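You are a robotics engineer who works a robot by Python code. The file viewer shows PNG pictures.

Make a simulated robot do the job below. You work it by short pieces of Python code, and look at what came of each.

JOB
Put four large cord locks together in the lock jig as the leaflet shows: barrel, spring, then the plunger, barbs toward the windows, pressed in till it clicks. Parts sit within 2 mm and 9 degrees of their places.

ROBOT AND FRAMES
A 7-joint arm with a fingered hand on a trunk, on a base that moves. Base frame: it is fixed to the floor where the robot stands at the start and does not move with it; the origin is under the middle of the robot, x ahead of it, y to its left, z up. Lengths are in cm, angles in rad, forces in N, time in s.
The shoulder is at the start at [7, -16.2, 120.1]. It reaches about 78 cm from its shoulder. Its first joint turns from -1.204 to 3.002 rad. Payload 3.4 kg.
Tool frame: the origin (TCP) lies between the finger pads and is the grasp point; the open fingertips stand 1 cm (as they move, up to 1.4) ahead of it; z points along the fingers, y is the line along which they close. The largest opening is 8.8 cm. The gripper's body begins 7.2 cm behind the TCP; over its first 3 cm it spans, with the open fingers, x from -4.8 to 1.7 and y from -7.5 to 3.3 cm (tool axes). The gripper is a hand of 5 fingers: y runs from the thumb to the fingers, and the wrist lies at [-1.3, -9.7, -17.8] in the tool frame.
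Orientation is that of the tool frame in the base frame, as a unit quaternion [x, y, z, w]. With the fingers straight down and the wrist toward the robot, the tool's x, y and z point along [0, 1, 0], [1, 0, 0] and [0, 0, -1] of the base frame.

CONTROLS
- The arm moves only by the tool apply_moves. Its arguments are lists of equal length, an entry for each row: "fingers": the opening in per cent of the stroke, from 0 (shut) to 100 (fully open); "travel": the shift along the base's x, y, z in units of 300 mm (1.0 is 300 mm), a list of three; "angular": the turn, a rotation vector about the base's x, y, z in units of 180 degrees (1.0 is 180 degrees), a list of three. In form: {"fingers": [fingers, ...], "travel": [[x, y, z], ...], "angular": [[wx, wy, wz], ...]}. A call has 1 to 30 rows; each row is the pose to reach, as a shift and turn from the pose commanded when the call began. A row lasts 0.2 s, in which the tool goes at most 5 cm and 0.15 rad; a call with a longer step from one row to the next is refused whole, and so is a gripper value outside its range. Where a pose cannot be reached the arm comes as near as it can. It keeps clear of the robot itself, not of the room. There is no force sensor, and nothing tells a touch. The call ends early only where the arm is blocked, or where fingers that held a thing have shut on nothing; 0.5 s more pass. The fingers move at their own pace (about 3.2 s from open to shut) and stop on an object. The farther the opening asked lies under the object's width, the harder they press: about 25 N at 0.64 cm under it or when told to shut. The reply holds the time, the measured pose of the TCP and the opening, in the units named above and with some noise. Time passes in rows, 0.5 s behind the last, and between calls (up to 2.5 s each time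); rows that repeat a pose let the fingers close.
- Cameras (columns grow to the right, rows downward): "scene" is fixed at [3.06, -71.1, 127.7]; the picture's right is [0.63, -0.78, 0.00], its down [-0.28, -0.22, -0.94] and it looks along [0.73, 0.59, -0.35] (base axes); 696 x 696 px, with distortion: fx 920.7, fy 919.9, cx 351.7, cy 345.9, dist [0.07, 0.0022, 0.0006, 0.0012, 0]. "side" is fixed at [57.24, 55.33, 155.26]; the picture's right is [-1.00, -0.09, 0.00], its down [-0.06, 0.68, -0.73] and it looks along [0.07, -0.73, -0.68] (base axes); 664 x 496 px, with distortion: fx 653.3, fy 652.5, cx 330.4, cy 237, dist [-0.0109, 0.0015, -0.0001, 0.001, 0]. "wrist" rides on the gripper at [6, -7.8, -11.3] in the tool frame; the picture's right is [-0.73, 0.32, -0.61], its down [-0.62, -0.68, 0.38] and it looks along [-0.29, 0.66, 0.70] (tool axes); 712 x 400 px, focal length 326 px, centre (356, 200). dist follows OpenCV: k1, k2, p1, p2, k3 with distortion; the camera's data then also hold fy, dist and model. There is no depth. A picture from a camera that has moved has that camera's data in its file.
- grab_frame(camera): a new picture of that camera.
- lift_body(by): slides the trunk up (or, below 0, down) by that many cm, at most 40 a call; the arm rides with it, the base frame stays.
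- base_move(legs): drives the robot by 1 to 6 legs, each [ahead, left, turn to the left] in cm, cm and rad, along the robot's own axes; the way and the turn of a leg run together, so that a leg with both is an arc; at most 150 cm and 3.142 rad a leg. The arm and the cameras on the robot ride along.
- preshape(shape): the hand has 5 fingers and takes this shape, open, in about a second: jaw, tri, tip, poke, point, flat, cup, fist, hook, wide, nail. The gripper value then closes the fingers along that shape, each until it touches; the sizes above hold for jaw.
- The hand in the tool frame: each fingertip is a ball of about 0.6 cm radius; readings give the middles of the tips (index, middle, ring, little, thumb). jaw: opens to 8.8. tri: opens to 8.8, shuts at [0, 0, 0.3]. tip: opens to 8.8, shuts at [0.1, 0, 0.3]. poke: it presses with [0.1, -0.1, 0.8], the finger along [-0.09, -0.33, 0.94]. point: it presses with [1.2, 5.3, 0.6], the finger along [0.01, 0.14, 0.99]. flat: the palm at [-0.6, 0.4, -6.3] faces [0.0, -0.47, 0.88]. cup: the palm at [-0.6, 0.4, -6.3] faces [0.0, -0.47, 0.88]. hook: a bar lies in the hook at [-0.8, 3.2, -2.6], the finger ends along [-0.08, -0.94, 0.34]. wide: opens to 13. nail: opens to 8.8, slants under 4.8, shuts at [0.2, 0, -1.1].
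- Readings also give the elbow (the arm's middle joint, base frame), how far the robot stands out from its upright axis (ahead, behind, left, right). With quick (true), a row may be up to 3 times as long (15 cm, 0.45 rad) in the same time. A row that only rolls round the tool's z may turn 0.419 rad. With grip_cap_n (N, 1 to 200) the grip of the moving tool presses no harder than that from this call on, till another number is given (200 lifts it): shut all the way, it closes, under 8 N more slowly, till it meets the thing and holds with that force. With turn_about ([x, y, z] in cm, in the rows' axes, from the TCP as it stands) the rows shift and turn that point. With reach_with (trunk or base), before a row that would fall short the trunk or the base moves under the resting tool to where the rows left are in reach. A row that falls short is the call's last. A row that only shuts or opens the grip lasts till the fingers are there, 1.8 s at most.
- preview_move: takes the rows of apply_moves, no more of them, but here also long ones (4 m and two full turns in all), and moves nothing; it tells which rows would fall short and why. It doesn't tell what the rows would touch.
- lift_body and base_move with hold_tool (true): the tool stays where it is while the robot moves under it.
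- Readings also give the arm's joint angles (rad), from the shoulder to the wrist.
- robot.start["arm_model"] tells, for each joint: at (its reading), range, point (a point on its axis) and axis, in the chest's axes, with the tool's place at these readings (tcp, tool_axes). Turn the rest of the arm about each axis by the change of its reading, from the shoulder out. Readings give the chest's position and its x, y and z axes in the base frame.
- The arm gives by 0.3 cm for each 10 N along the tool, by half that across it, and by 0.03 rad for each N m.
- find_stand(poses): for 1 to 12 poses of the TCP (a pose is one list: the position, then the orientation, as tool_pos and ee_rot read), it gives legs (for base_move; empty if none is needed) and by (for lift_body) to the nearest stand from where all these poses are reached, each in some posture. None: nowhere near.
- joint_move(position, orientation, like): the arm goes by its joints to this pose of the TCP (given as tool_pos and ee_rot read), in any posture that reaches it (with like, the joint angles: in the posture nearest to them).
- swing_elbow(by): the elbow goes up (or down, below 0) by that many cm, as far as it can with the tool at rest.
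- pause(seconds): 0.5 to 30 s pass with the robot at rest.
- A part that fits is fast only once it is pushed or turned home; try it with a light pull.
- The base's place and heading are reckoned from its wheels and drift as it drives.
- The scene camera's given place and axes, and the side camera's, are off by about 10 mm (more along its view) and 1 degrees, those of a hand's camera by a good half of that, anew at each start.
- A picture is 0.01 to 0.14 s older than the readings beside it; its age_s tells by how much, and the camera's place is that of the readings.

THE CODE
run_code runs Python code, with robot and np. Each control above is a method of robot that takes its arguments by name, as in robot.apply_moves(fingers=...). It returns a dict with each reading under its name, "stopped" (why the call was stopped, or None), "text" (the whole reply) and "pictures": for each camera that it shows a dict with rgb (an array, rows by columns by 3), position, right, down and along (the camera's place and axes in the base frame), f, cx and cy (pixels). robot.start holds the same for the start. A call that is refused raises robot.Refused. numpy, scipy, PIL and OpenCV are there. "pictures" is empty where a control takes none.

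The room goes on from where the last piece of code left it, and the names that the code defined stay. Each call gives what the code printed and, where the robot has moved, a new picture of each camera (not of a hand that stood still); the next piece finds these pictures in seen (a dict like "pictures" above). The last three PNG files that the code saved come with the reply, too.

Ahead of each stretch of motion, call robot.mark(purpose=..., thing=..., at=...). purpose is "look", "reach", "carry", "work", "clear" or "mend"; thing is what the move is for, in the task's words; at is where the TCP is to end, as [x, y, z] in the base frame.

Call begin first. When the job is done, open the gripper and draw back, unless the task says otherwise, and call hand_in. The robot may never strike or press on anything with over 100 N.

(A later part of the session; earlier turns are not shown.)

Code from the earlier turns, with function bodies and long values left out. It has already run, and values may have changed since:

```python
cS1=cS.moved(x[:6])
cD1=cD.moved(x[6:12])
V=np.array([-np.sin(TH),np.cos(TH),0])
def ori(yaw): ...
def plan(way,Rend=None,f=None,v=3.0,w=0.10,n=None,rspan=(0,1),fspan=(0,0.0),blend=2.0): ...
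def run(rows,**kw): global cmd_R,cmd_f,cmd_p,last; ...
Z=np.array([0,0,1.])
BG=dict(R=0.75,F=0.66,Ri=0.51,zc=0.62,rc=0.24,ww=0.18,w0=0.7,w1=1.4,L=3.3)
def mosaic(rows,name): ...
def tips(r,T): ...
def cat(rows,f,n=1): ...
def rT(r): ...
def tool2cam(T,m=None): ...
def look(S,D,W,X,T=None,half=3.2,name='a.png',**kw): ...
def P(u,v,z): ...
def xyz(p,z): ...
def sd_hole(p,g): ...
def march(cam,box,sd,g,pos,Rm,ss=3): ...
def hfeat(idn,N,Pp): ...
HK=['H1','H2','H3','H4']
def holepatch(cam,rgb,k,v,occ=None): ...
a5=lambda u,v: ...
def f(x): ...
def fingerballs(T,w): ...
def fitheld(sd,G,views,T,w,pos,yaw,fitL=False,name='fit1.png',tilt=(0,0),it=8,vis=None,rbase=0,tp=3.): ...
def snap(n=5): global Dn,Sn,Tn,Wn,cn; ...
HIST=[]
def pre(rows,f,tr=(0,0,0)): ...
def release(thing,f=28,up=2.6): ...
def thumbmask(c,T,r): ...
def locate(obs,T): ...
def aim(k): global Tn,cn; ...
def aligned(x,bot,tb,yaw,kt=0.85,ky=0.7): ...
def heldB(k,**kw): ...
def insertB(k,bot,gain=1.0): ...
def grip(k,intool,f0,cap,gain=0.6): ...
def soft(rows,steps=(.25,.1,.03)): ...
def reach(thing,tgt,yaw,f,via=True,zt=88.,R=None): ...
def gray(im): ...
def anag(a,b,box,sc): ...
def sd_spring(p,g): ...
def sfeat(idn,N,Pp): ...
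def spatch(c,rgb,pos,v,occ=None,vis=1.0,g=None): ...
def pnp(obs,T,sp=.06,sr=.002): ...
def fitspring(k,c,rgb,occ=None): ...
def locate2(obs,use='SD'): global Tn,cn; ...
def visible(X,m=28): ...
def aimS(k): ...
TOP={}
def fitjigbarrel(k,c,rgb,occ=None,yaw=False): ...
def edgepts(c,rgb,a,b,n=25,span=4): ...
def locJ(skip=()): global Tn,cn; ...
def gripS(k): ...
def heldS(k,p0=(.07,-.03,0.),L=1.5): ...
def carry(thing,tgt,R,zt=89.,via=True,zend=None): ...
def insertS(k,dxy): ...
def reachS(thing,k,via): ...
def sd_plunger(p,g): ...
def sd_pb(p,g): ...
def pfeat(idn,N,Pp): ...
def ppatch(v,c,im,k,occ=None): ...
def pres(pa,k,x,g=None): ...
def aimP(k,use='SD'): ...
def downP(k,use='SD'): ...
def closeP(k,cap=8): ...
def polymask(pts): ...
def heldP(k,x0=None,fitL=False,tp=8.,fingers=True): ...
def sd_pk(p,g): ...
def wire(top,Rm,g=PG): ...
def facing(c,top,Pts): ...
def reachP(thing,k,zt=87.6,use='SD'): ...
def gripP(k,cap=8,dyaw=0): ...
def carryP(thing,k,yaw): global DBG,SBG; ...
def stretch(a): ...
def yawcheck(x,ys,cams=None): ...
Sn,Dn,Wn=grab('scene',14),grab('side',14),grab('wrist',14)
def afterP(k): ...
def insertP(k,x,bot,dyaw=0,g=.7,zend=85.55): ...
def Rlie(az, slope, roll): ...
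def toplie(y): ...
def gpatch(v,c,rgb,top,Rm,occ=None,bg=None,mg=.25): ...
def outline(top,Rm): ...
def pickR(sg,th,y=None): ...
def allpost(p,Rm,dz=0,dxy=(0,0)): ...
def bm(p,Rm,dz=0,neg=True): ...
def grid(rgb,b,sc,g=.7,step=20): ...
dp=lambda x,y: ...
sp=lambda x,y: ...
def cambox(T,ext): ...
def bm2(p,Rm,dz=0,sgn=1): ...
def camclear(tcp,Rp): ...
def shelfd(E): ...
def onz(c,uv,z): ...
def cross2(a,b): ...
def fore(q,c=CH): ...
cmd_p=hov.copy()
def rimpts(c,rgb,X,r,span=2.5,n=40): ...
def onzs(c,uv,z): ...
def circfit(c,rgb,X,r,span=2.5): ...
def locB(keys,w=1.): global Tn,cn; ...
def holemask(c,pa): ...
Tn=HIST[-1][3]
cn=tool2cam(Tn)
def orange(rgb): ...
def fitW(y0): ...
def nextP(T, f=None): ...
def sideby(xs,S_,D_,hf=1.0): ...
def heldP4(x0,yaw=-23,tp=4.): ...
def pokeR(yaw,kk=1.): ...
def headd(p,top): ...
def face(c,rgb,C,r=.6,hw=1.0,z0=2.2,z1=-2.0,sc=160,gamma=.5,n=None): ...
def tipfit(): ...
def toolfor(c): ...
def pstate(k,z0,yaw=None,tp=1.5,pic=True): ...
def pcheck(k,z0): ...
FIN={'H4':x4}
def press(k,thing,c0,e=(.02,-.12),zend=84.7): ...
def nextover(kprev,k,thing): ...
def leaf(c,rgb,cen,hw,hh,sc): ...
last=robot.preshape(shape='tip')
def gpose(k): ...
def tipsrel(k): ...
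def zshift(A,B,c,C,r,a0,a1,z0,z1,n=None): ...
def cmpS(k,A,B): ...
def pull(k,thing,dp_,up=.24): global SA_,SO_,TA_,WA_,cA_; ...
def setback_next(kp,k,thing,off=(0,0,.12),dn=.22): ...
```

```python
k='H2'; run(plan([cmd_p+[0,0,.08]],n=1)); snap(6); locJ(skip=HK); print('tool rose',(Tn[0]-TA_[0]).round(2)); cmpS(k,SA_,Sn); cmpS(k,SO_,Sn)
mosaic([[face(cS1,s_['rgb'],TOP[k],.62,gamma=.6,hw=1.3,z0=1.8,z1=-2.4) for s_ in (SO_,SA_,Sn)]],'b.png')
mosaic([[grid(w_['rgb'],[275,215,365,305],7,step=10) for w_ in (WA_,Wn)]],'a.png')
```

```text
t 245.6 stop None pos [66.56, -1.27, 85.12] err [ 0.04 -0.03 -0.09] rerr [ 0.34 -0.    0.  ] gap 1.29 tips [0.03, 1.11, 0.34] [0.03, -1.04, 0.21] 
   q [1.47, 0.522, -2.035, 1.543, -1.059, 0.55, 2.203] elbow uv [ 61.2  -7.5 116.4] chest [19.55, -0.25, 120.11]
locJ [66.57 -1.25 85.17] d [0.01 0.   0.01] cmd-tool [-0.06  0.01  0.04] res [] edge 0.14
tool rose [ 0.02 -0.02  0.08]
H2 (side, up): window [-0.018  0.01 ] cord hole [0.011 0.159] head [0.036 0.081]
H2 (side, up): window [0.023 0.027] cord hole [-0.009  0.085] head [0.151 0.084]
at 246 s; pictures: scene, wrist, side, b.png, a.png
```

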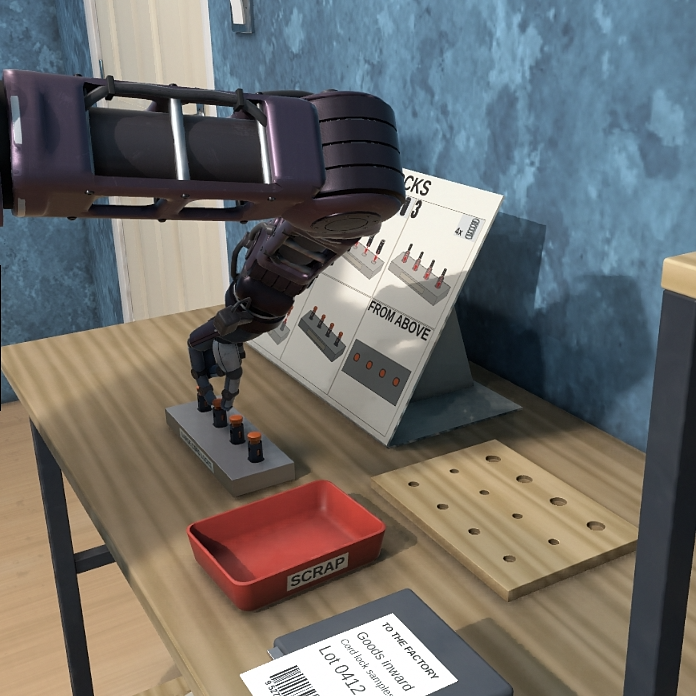

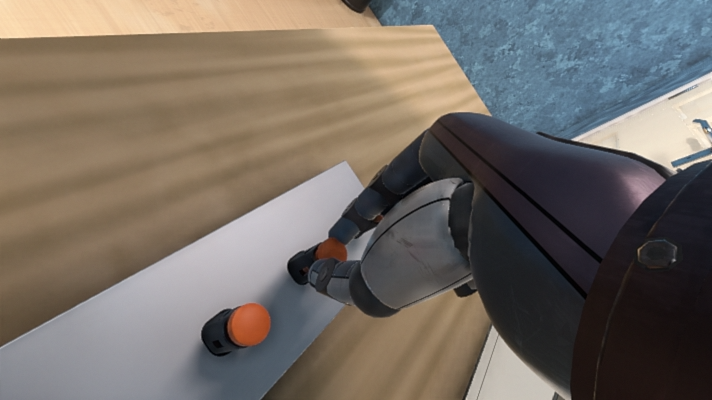

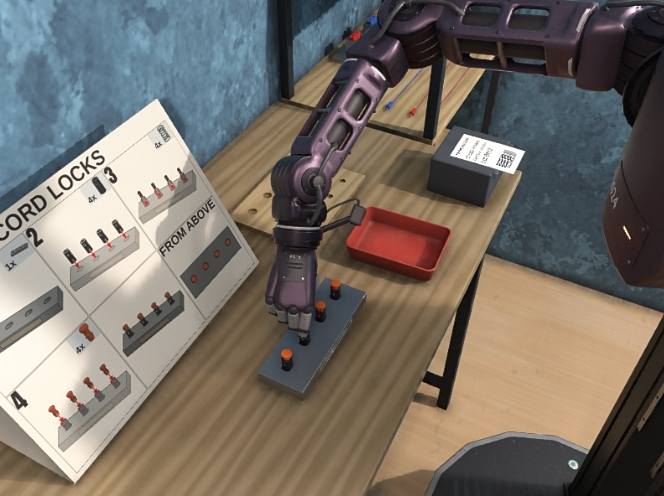

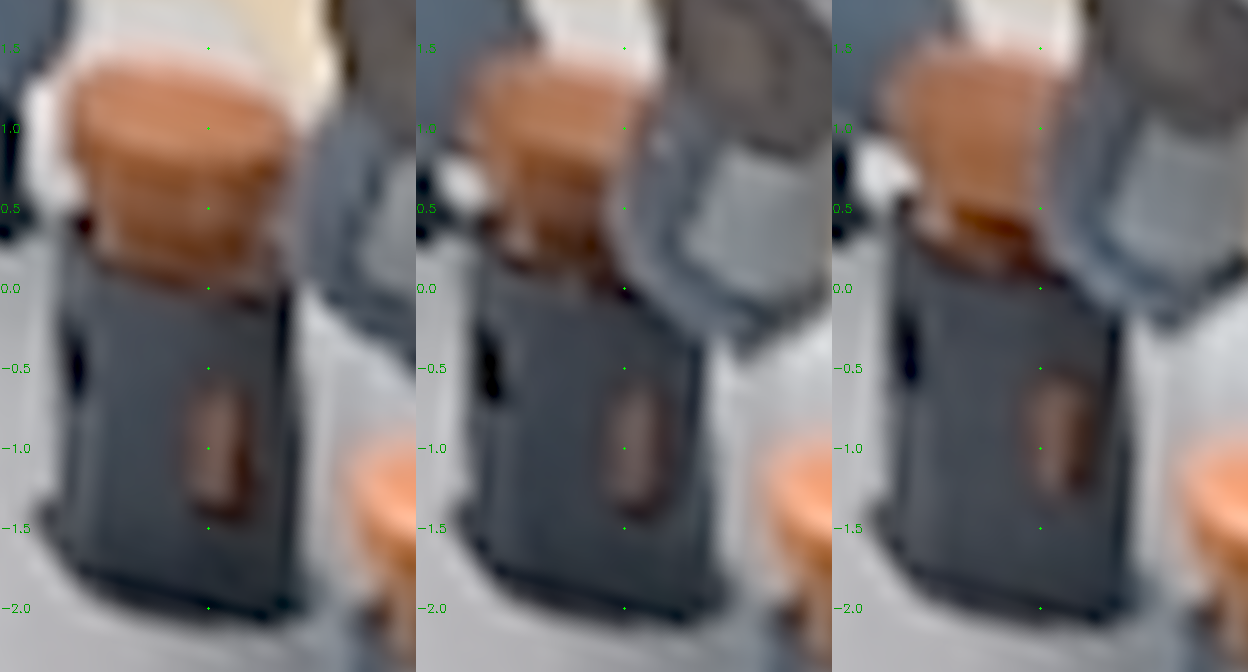

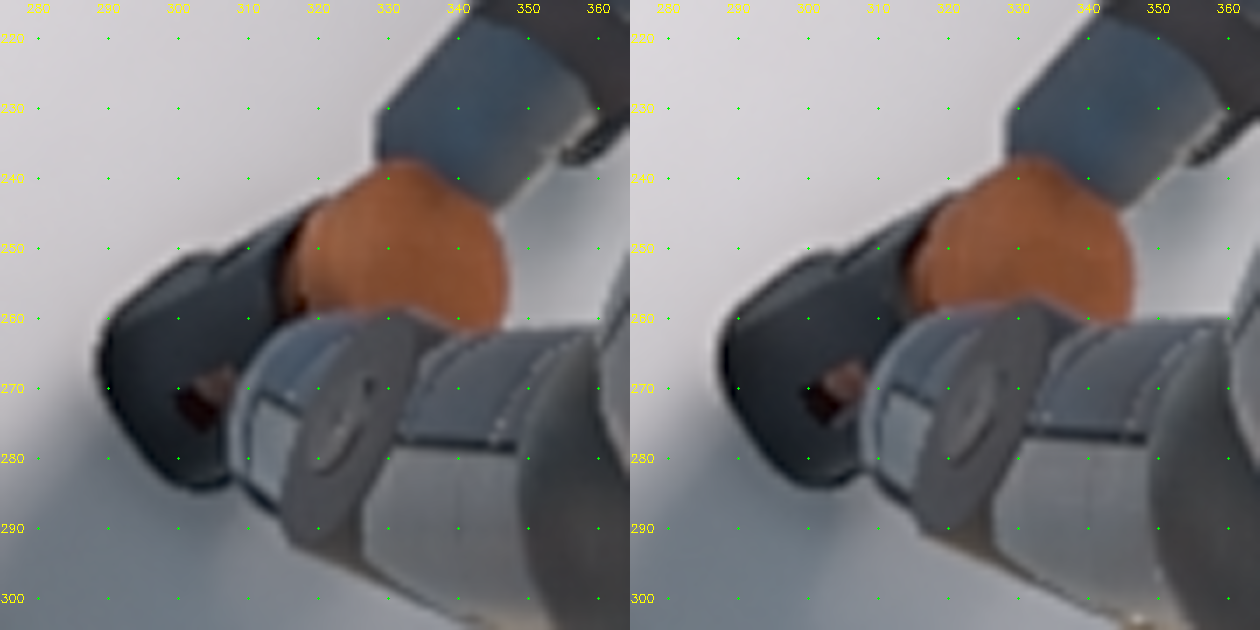

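```python
setback_next('H2','H1','first plunger',off=(-.02,-.03,.08),dn=.27); print('a.png')
```

```text
t 248.8 stop None pos [68.37, 3.24, 85.22] err [ 0.08 -0.02  0.12] rerr [ 0.34 -0.    0.  ] gap 2.31 tips [-0.01, 1.75, 0.33] [0.1, -1.91, 0.33] 
   q [1.447, 0.375, -2.004, 1.396, -1.031, 0.574, 2.218] elbow uv [ 61.   -2.5 115.4] chest [19.56, -0.22, 120.11]
locJ [68.43  3.23 85.2 ] d [ 0.09 -0.02 -0.01] cmd-tool [-0.14  0.03 -0.1 ] res [] edge 0.2
tips rel mouth [array([0.16, 1.74, 0.69]), array([ 0.05, -1.92,  0.67])]
H2 (side, up): window [ 0.015 -0.016] cord hole [-0.019 -0.061] head [ 0.51  -0.045]
H2 top-mouth [ 0.   -0.05  0.84] z 85.04 tilt [-1.1 -1. ] rms 1.82
a.png
at 249 s; pictures: scene, wrist, side, a.png
```

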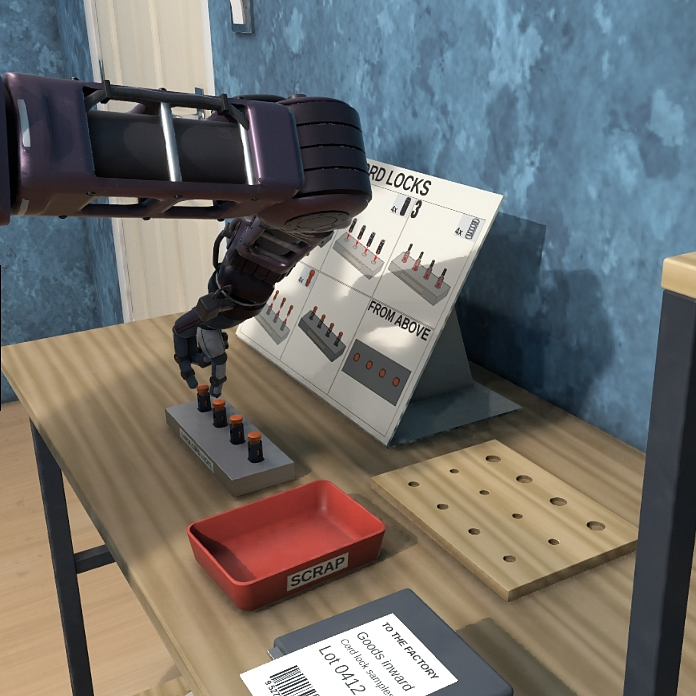

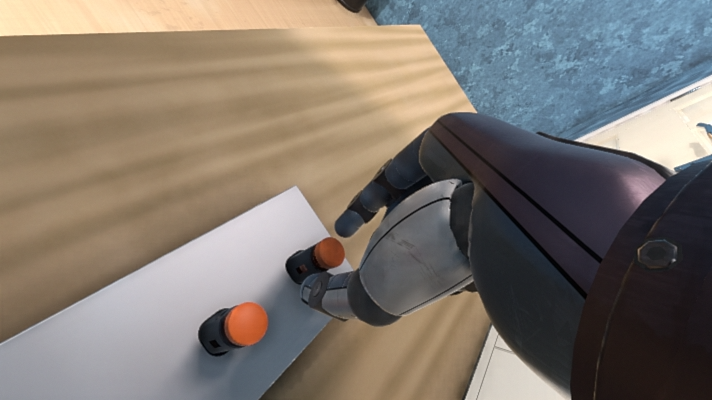

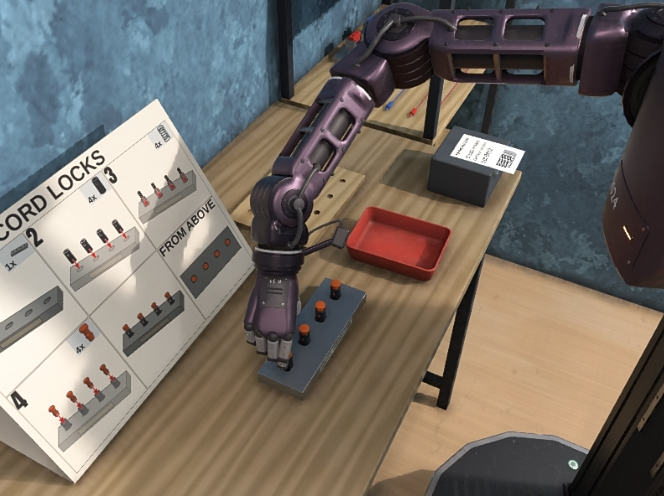

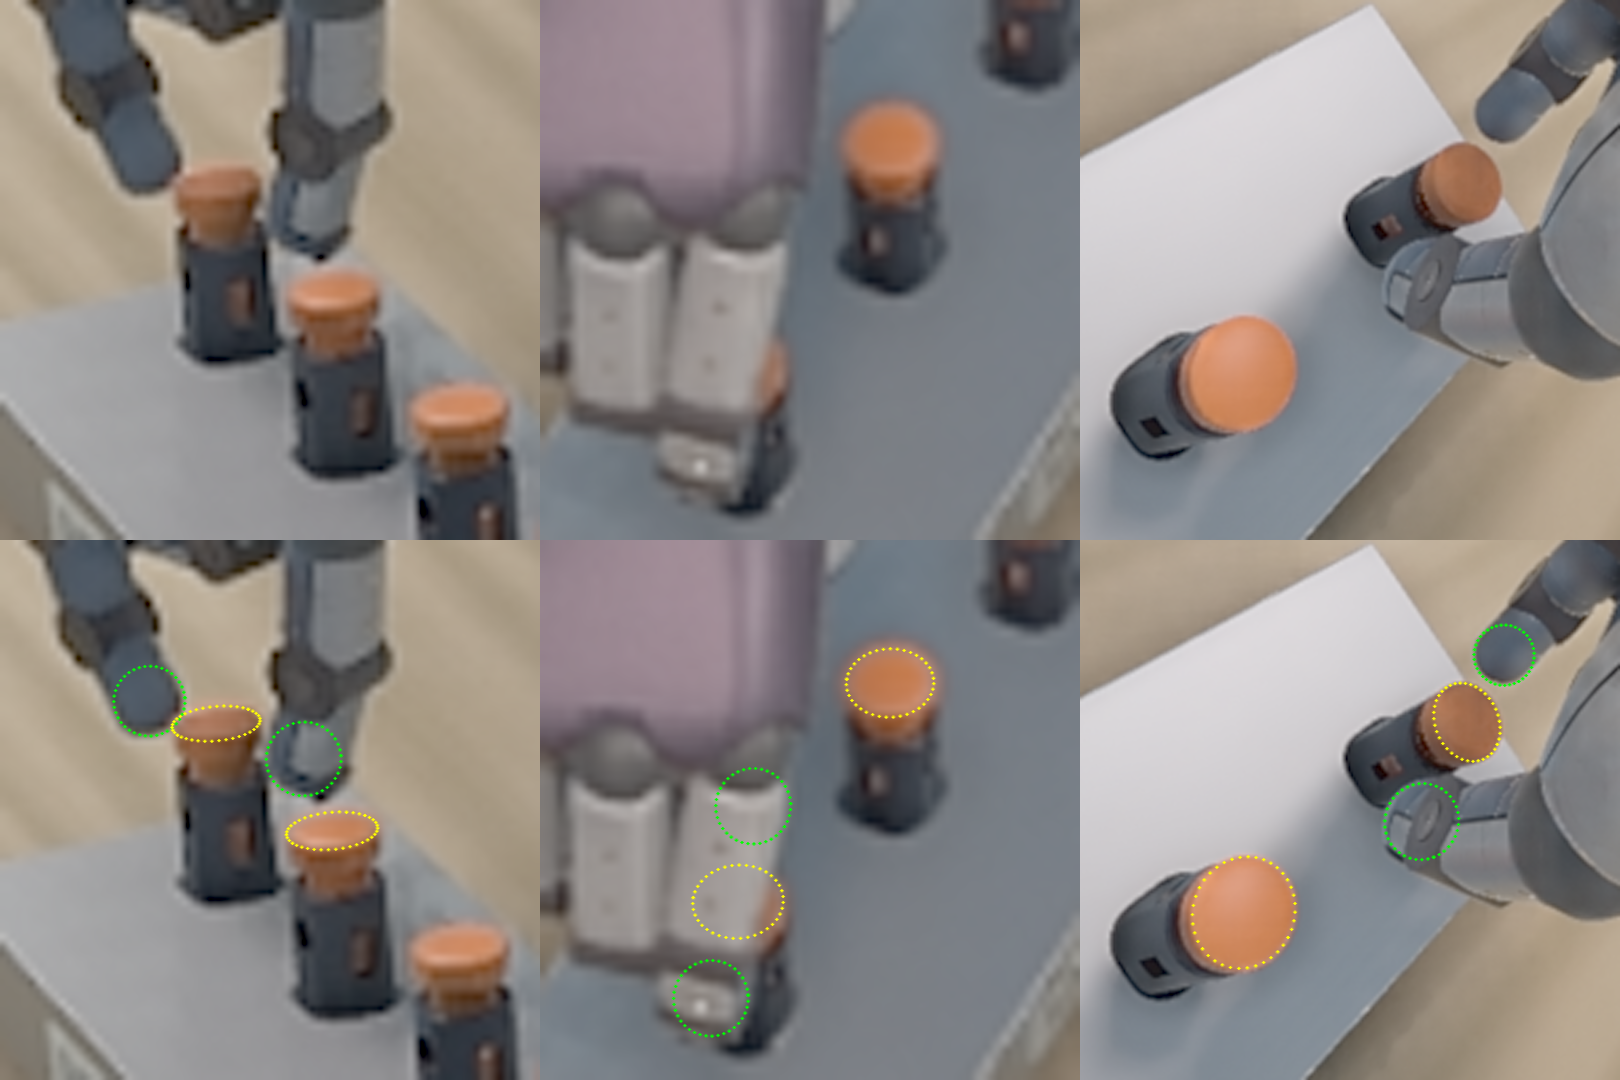

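```python
pull('H1','first plunger',np.array([-.08,.02,-.13]),up=.24); print('a.png b.png')
```

```text
t 250.5 stop None pos [68.18, 3.27, 85.01] err [-0.03 -0.01  0.04] rerr [ 0.34 -0.    0.  ] gap 1.34 tips [0.08, 1.14, 0.34] [-0.1, -1.01, 0.27] 
   q [1.445, 0.375, -2.005, 1.398, -1.033, 0.569, 2.22] elbow uv [ 61.   -2.5 115.4] chest [19.56, -0.24, 120.11]
locJ [68.34  3.28 85.01] d [ 0.1  -0.01  0.01] cmd-tool [-0.13  0.   -0.04] res [] edge 0.17
tips rel mouth [array([-0.02,  1.17,  0.48]), array([ 0.16, -0.98,  0.54])]
H1 (side, up): window [-0.114  0.088] cord hole [-0.109 -0.035] head [0.061 0.163]
t 251.2 stop None pos [68.13, 3.23, 85.11] err [-0.08 -0.07 -0.1 ] rerr [ 0.34 -0.    0.  ] gap 1.1 tips [0.08, 1.14, 0.34] [-0.1, -1.01, 0.27] 
   q [1.452, 0.379, -2.009, 1.408, -1.035, 0.567, 2.229] elbow uv [ 61.   -2.8 115.3] chest [19.6, -0.27, 120.31]
locJ [68.26  3.27 85.16] d [ 0.1  -0.    0.02] cmd-tool [-0.05  0.03  0.05] res [] edge 0.2
tool rose [-0.07 -0.01  0.15]
H1 (side, up): window [-0.023  0.007] cord hole [-0.016  0.062] head [-0.033  0.102]
H1 (side, up): window [-0.135  0.122] cord hole [-0.119 -0.018] head [0.009 0.351]
a.png b.png
at 251 s; pictures: scene, wrist, side, b.png, a.png
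```

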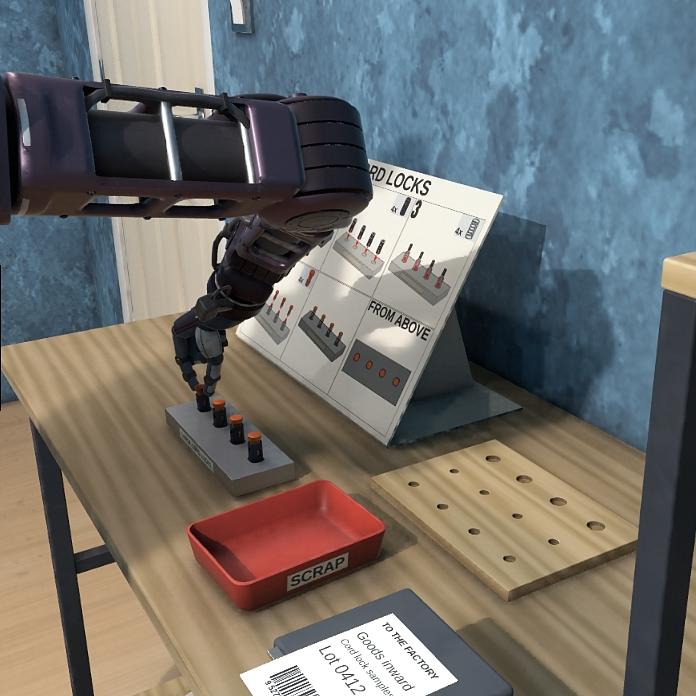

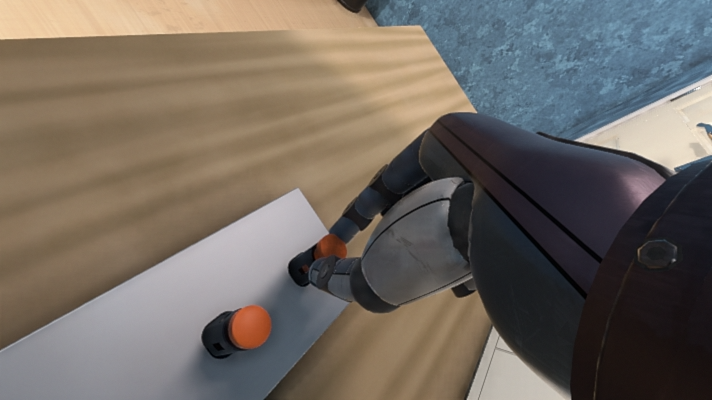

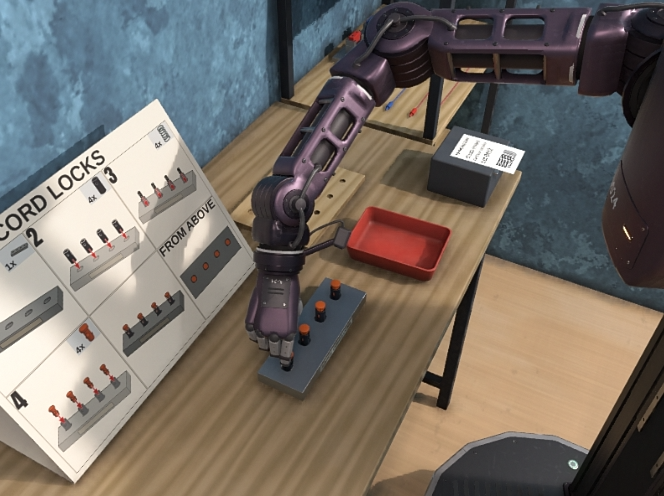

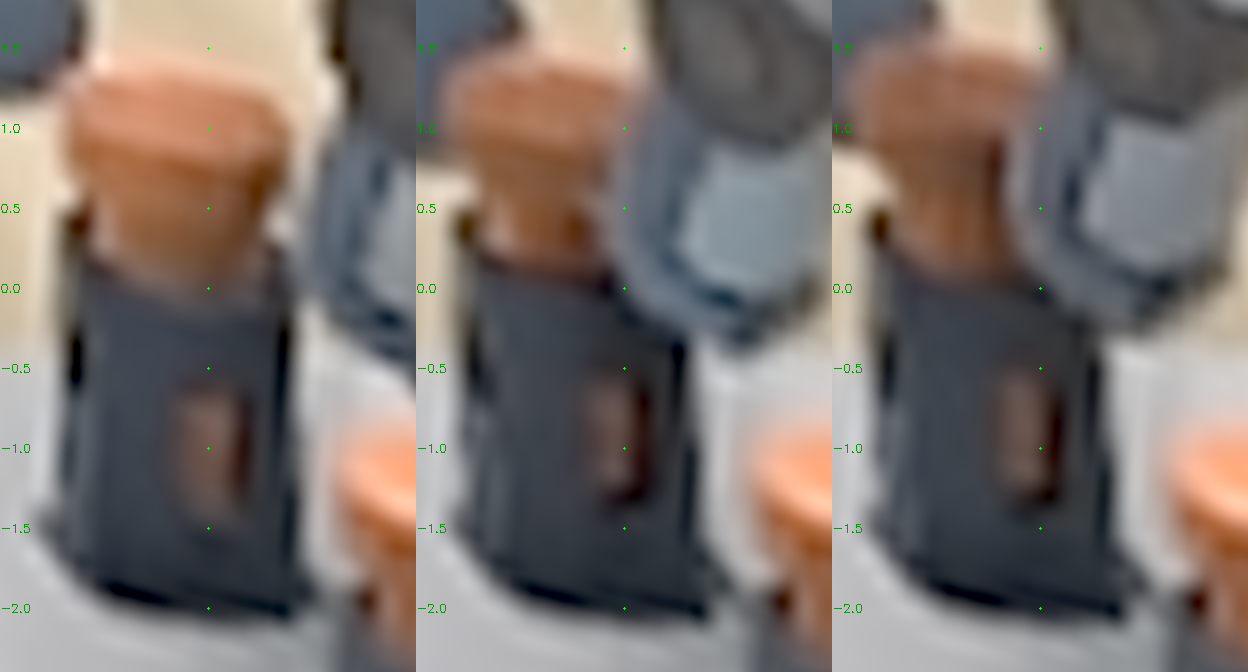

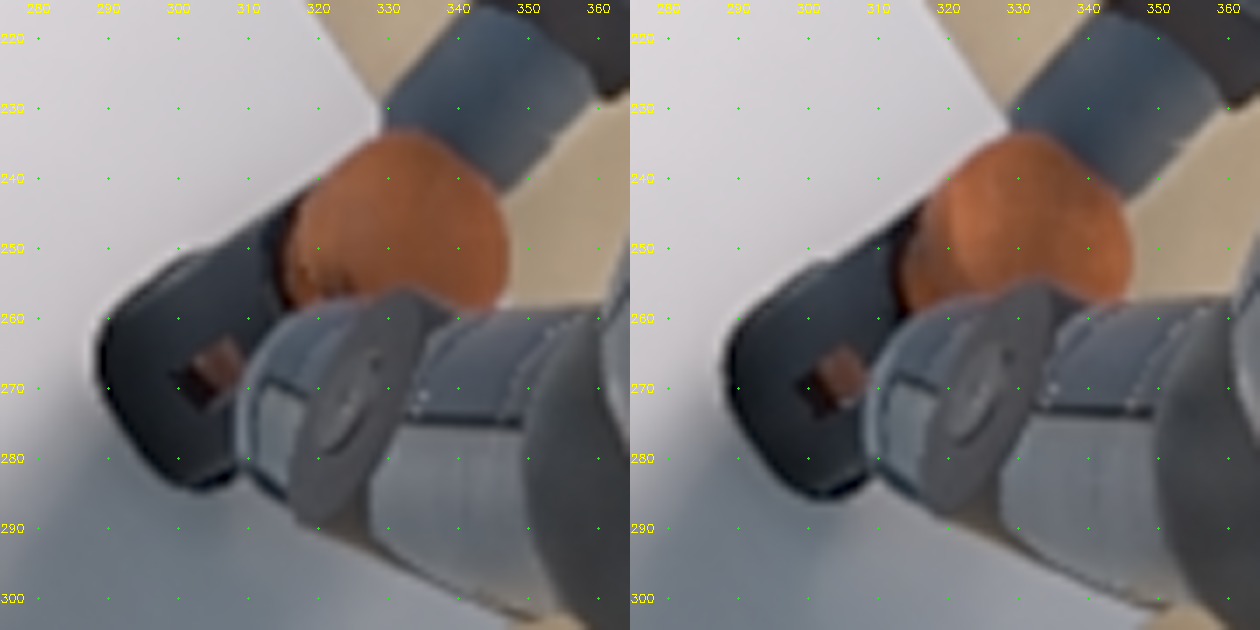

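```python
k='H1'; SB_,WB_=Sn,Wn; run(plan([cmd_p+[.04,-.04,.16]],n=2)); snap(8); locJ(skip=HK); print('tool rose',(Tn[0]-TA_[0]).round(2)); cmpS(k,SB_,Sn); cmpS(k,SO_,Sn)
mosaic([[face(cS1,s_['rgb'],TOP[k],.62,gamma=.6,hw=1.3,z0=2.0,z1=-2.4) for s_ in (SO_,SA_,SB_,Sn)]],'b.png')
mosaic([[grid(w_['rgb'],[280,220,360,300],7,step=10) for w_ in (WA_,WB_,Wn)]],'a.png')
```

```text
t 252.0 stop None pos [68.16, 3.22, 85.32] err [-0.09 -0.04 -0.05] rerr [ 0.34 -0.    0.  ] gap 1.09 tips [0.08, 1.14, 0.34] [-0.1, -1.01, 0.27] 
   q [1.454, 0.379, -2.007, 1.408, -1.033, 0.571, 2.227] elbow uv [ 61.   -2.8 115.3] chest [19.57, -0.27, 120.32]
locJ [68.3   3.19 85.36] d [0.11 0.01 0.03] cmd-tool [-0.05  0.07  0.01] res [] edge 0.26
tool rose [-0.04 -0.09  0.36]
H1 (side, up): window [0.026 0.2  ] cord hole [-0.013  0.115] head [0.062 0.17 ]
H1 (side, up): window [-0.111  0.321] cord hole [-0.108  0.145] head [-0.239 -0.183]
at 252 s; pictures: scene, wrist, side, b.png, a.png
```

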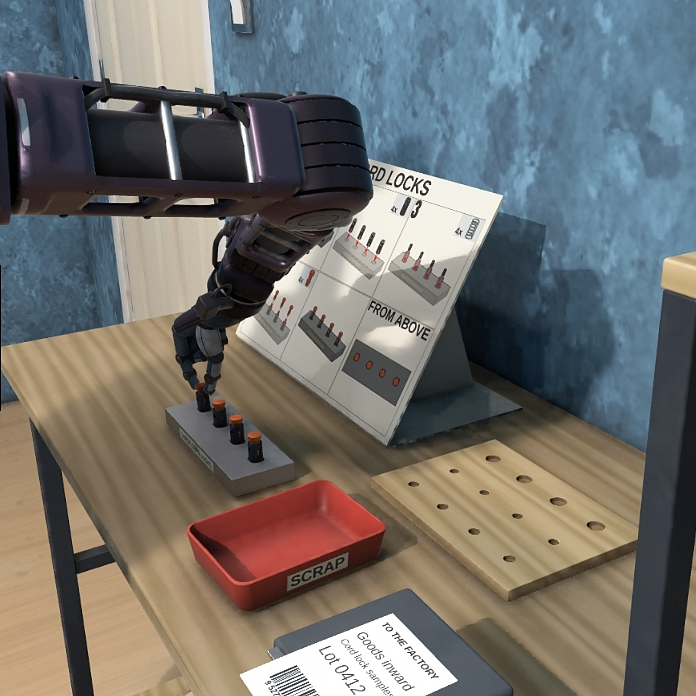

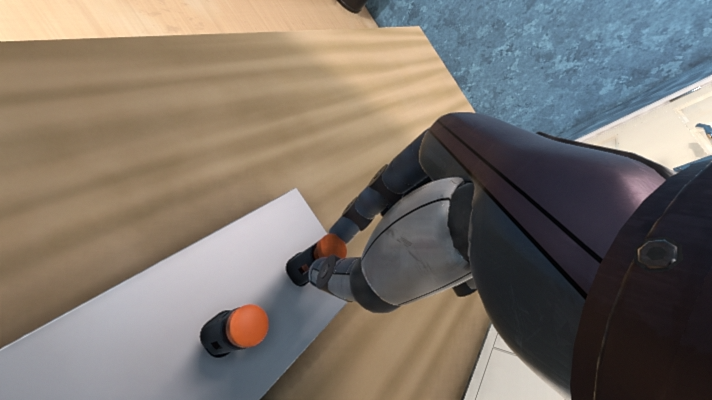

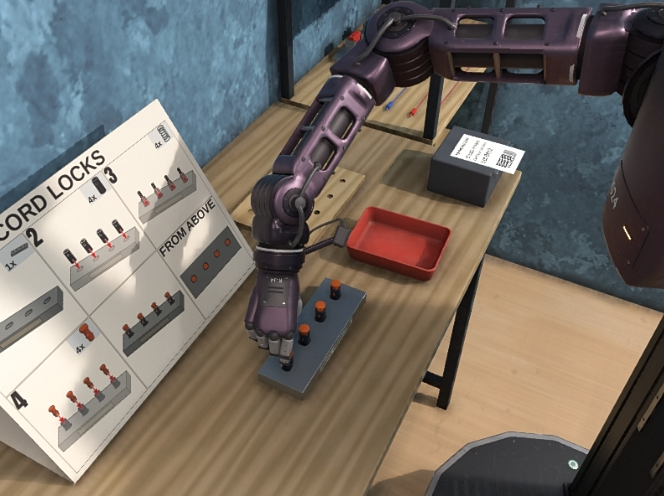

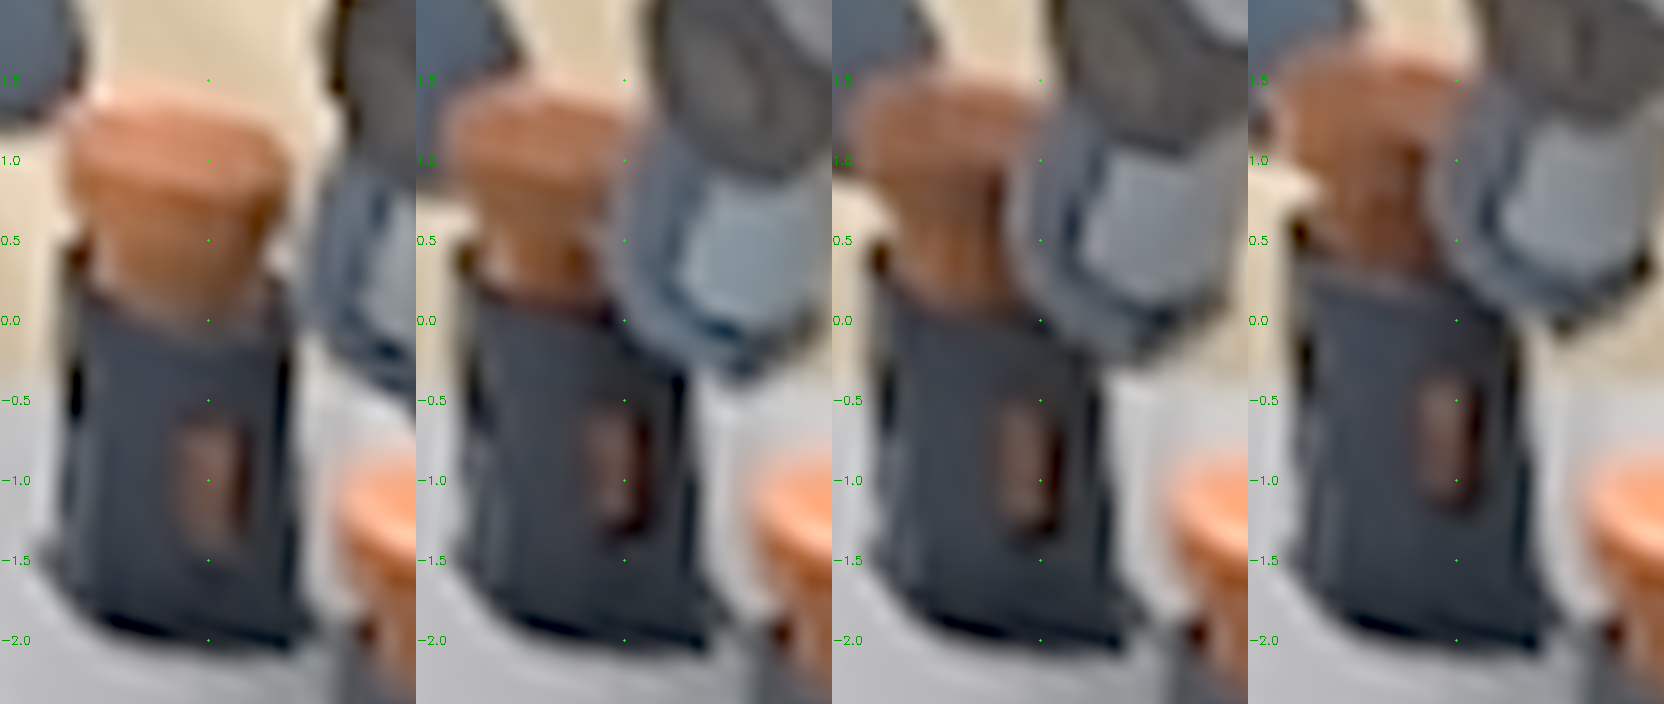

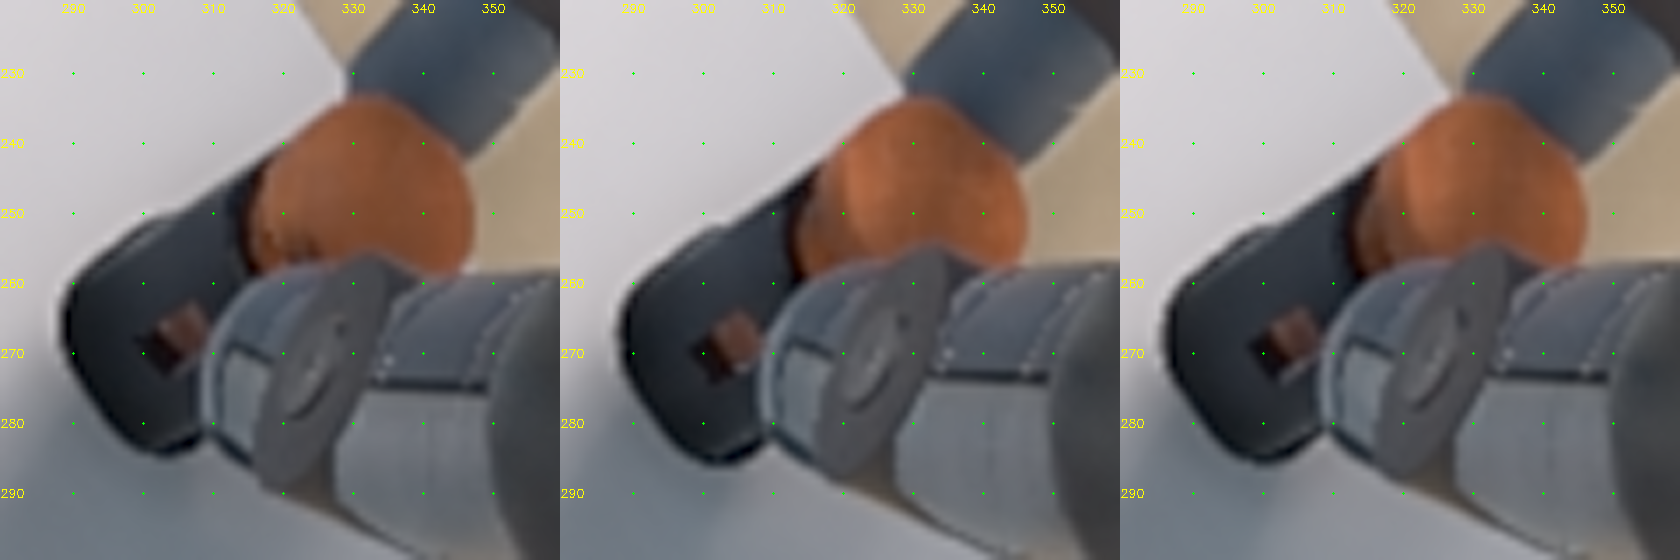

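```python
dn=np.array([.04,-.05,-.42]); end=np.array([57.,-6.,95.])
r0=cat(plan([cmd_p+dn],n=2),30)
p_save=cmd_p.copy(); cmd_p=cmd_p+dn
r1=plan([xyz(cmd_p,89.5),end],ori(93),55,v=2.4,fspan=(.15,.6),blend=2.5); cmd_p=p_save
r1['fingers']=[max(30.,f_) for f_ in r1['fingers']]
rows=dict(fingers=r0['fingers']+r1['fingers'],travel=r0['travel']+[(np.array(a)+dn/30).tolist() for a in r1['travel']],angular=r0['angular']+r1['angular'])
t=robot.preview_move(**rows)['text']; print(len(rows['fingers']),t[:200])
if t.startswith('every'):
    robot.mark(purpose='clear',thing='the four finished cord locks',at=end.tolist())
    run(rows); snap(16)
    for h in HK: FIN[h]=pstate(h,85.02,pic=False)
    mosaic([[face(cS1,Sn['rgb'],TOP[h],.62,gamma=.6,hw=1.2,z0=1.7,z1=-2.4) for h in HK],[face(cD1,Dn['rgb'],TOP[h],.62,gamma=.6,hw=1.2,z0=2.5,z1=-2.4,n=V) for h in HK]],'b.png')
    look(Sn,Dn,Wn,(TOP['H2']+TOP['H3'])/2,Tn,half=8,name='a.png')
```

```text
15 every row is in reach
fingertips at the last pose, as now bent (base frame): [[56.8, -4.8, 94.7], [57.7, -6.1, 99.9], [59.1, -6.3, 100.4], [60.1, -6.2, 100.9], [57.1, -7.0, 94.8]]
t 256.1 stop None pos [56.96, -6.07, 95.14] err [-0.04 -0.07  0.14] rerr [ 0.35 -0.11 -0.02] gap 4.62 tips [0.05, 2.98, 0.32] [0.01, -3.08, 0.23] 
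   q [1.866, 0.801, -2.232, 2.124, -1.19, 0.508, 2.47] elbow uv [ 59.4 -16.3 125.2] chest [19.52, -0.32, 120.18]
H1 top-mouth [-0.01 -0.04  0.93] z 85.12 tilt [-1.4 -2.2] rms 0.61
H2 top-mouth [-0.   -0.06  0.82] z 85.02 tilt [-1.3 -0.7] rms 1.35
H3 top-mouth [-0.04 -0.06  0.83] z 85.02 tilt [-1.6 -1. ] rms 0.96
H4 top-mouth [-0.02 -0.03  0.81] z 85.0 tilt [ 0.4 -1.2] rms 0.92
at 256 s; pictures: scene, wrist, side, b.png, a.png
```

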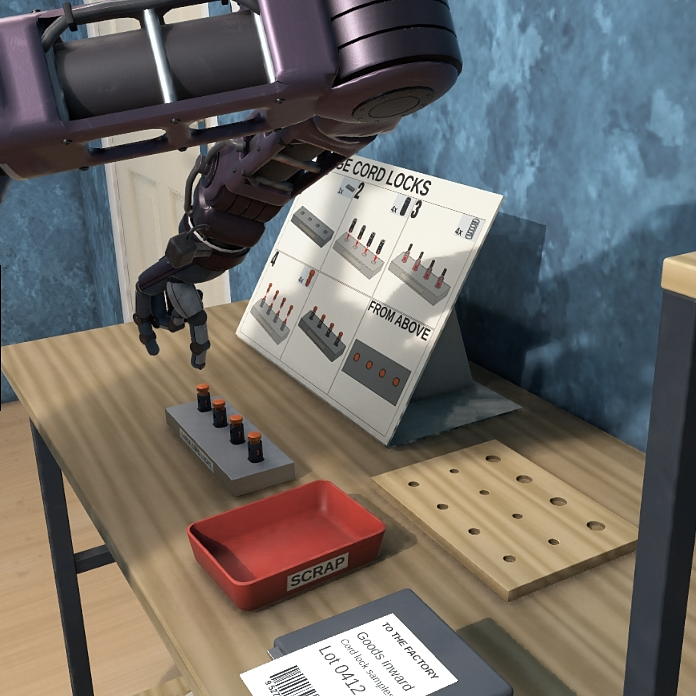

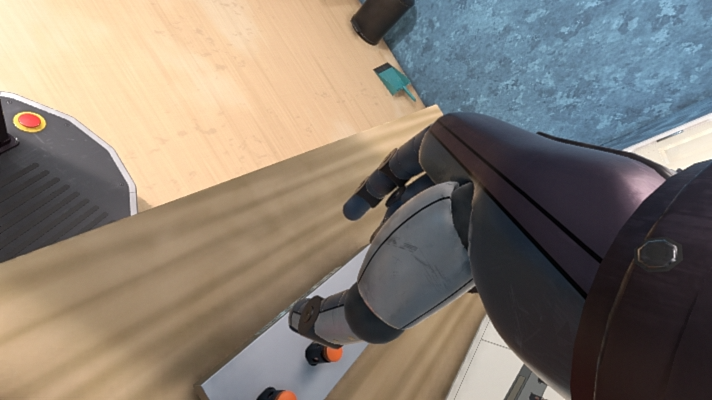

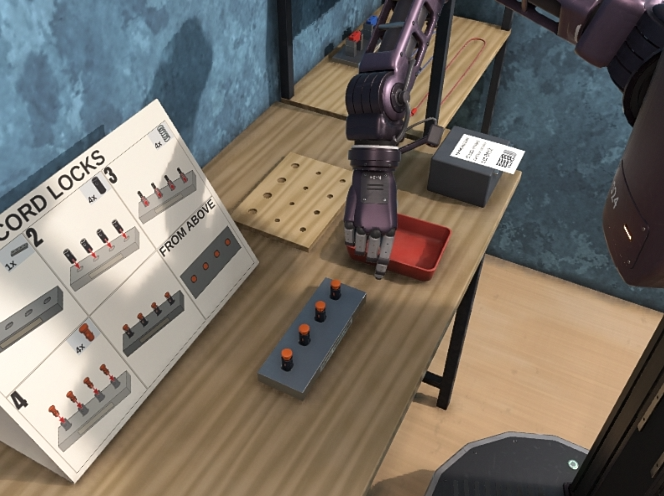

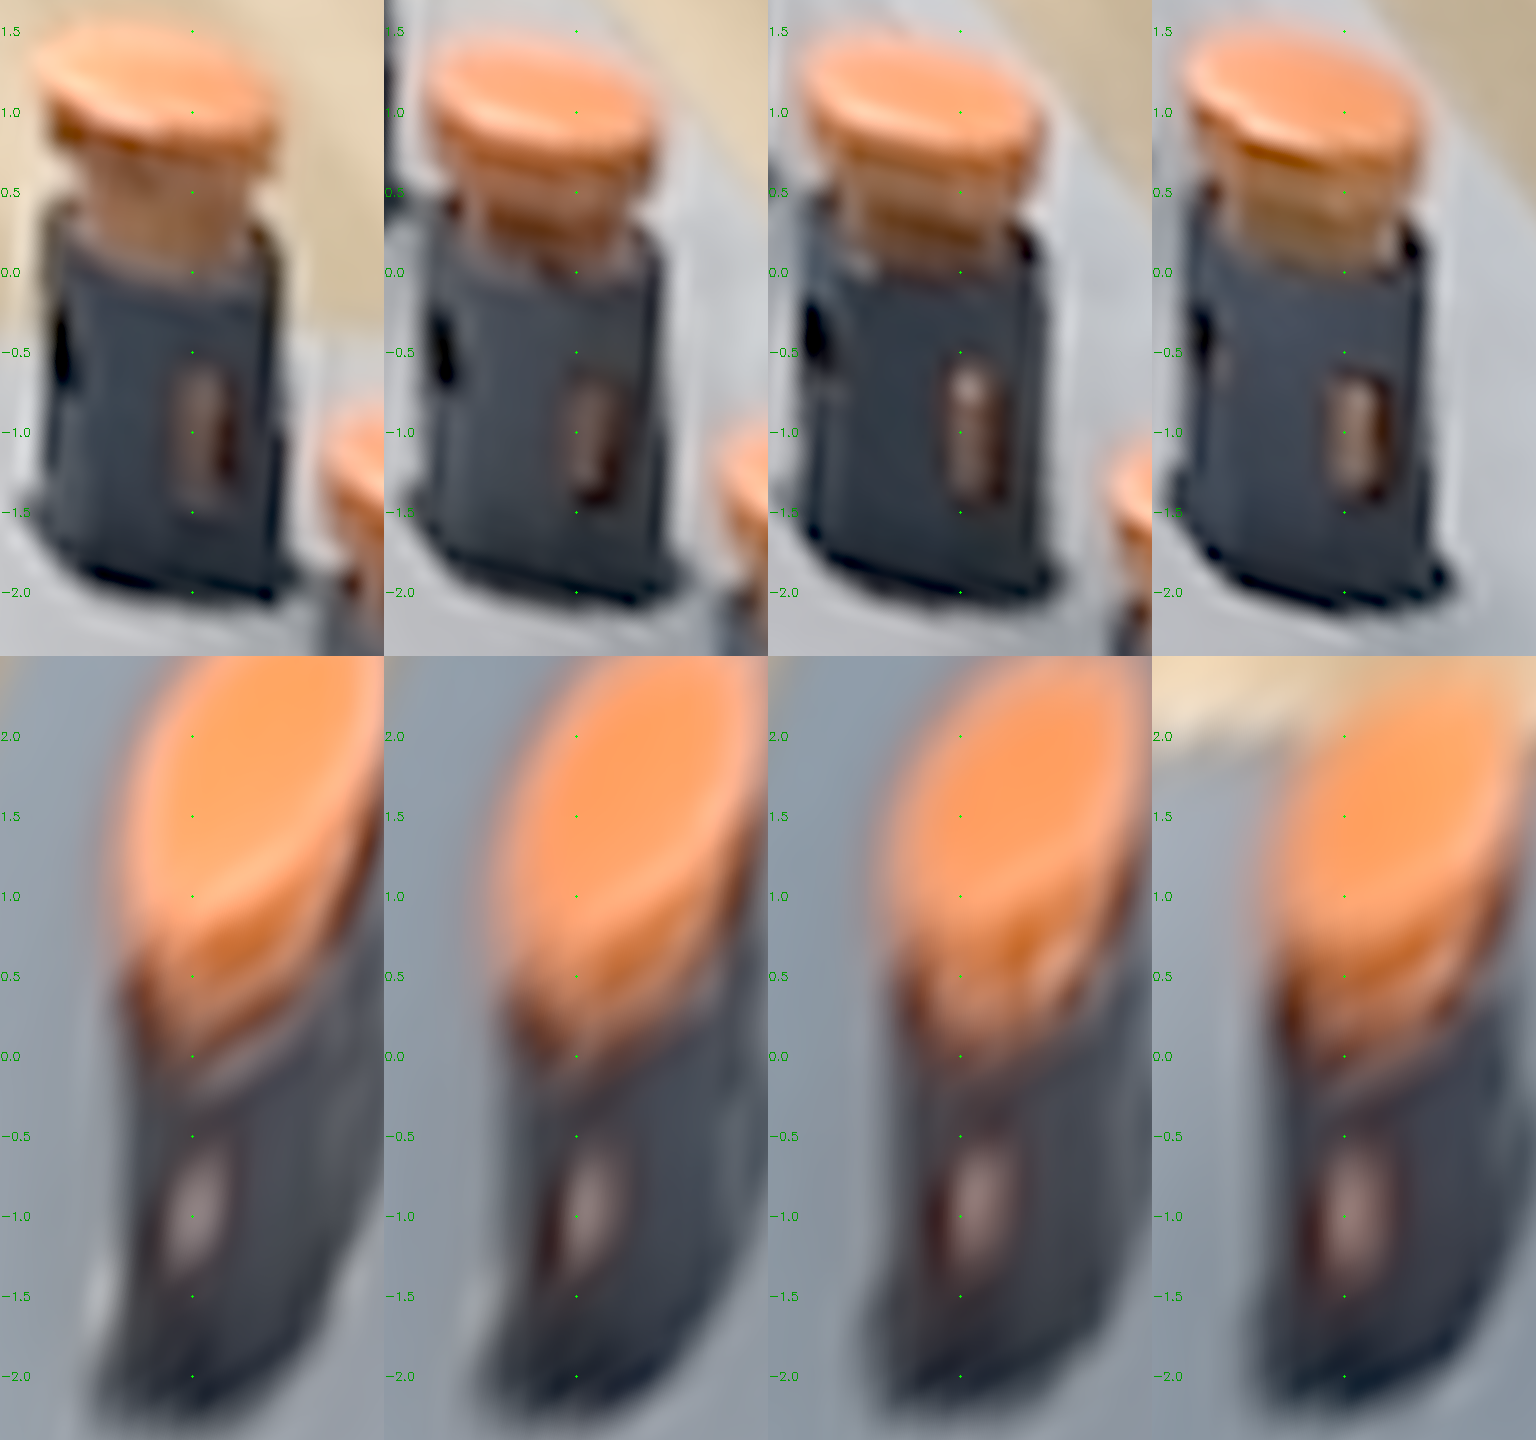

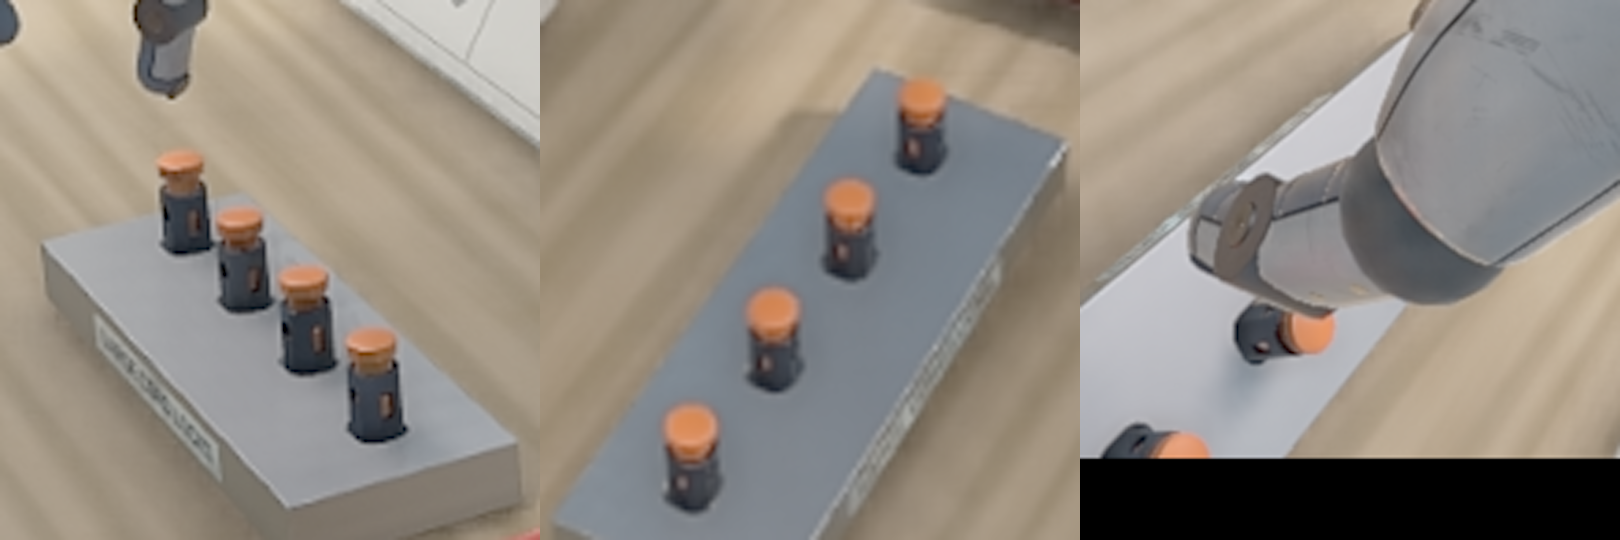

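```python
import io,contextlib
Sf,Df,Wf,Tf=Sn,Dn,Wn,Tn
for h in HIST:
    t_=h[5]['t']
    if t_>222 and (t_<235 or t_>255):
        Sn,Dn=h[0],h[1]
        with contextlib.redirect_stdout(io.StringIO()): a=pstate('H1',85.05,pic=False,tp=.3)
        print(t_,(a[:3]-TOP['H1']).round(2),a[4:6].round(1))
Sn,Dn=Sf,Df
hs=[h for h in HIST if h[5]['t']>219]
mosaic([[face(cS1,h[0]['rgb'],TOP['H1'],.62,gamma=.6,hw=1.05,z0=1.8,z1=-2.2,sc=110) for h in hs if h[5]['t'] in tt] for tt in [(219.4,222.8,224.7,hs[3][5]['t'],231.7,234.4,248.8,256.1)]],'a.png')
print([h[5]['t'] for h in hs]); print(BG)
```

```text
222.8 [ 0.02 -0.    0.85] [-0.  -0.3]
224.7 [ 0.02 -0.02  0.85] [ 0.7 -0.1]
228.1 [ 0.02 -0.02  0.88] [ 0.5 -0.1]
231.7 [ 0.02 -0.01  0.88] [0.1 0.7]
233.5 [ 0.02 -0.02  0.86] [-0.2  0. ]
234.4 [ 0.02 -0.02  0.86] [0.1 0.1]
256.1 [-0.01 -0.04  0.93] [-0.2 -0.8]
[219.4, 222.8, 224.7, 228.1, 231.7, 233.5, 234.4, 237.3, 238.8, 239.6, 242.6, 244.3, 245.2, 245.6, 248.8, 250.5, 251.2, 252.0, 256.1]
{'R': np.float64(0.7317219787799046), 'F': np.float64(0.6808988885690659), 'Ri': np.float64(0.5091867202812271), 'zc': np.float64(0.754516383480599), 'rc': np.float64(0.31756026837770207), 'ww': np.float64(0.1767669557959519), 'w0': np.float64(0.5989785284564065), 'w1': np.float64(1.4069482645252598), 'L': np.float64(3.166266167297246), 'ci': np.float64(0.045558285198516686), 'co': 0.04}
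at 256 s; pictures: a.png
```

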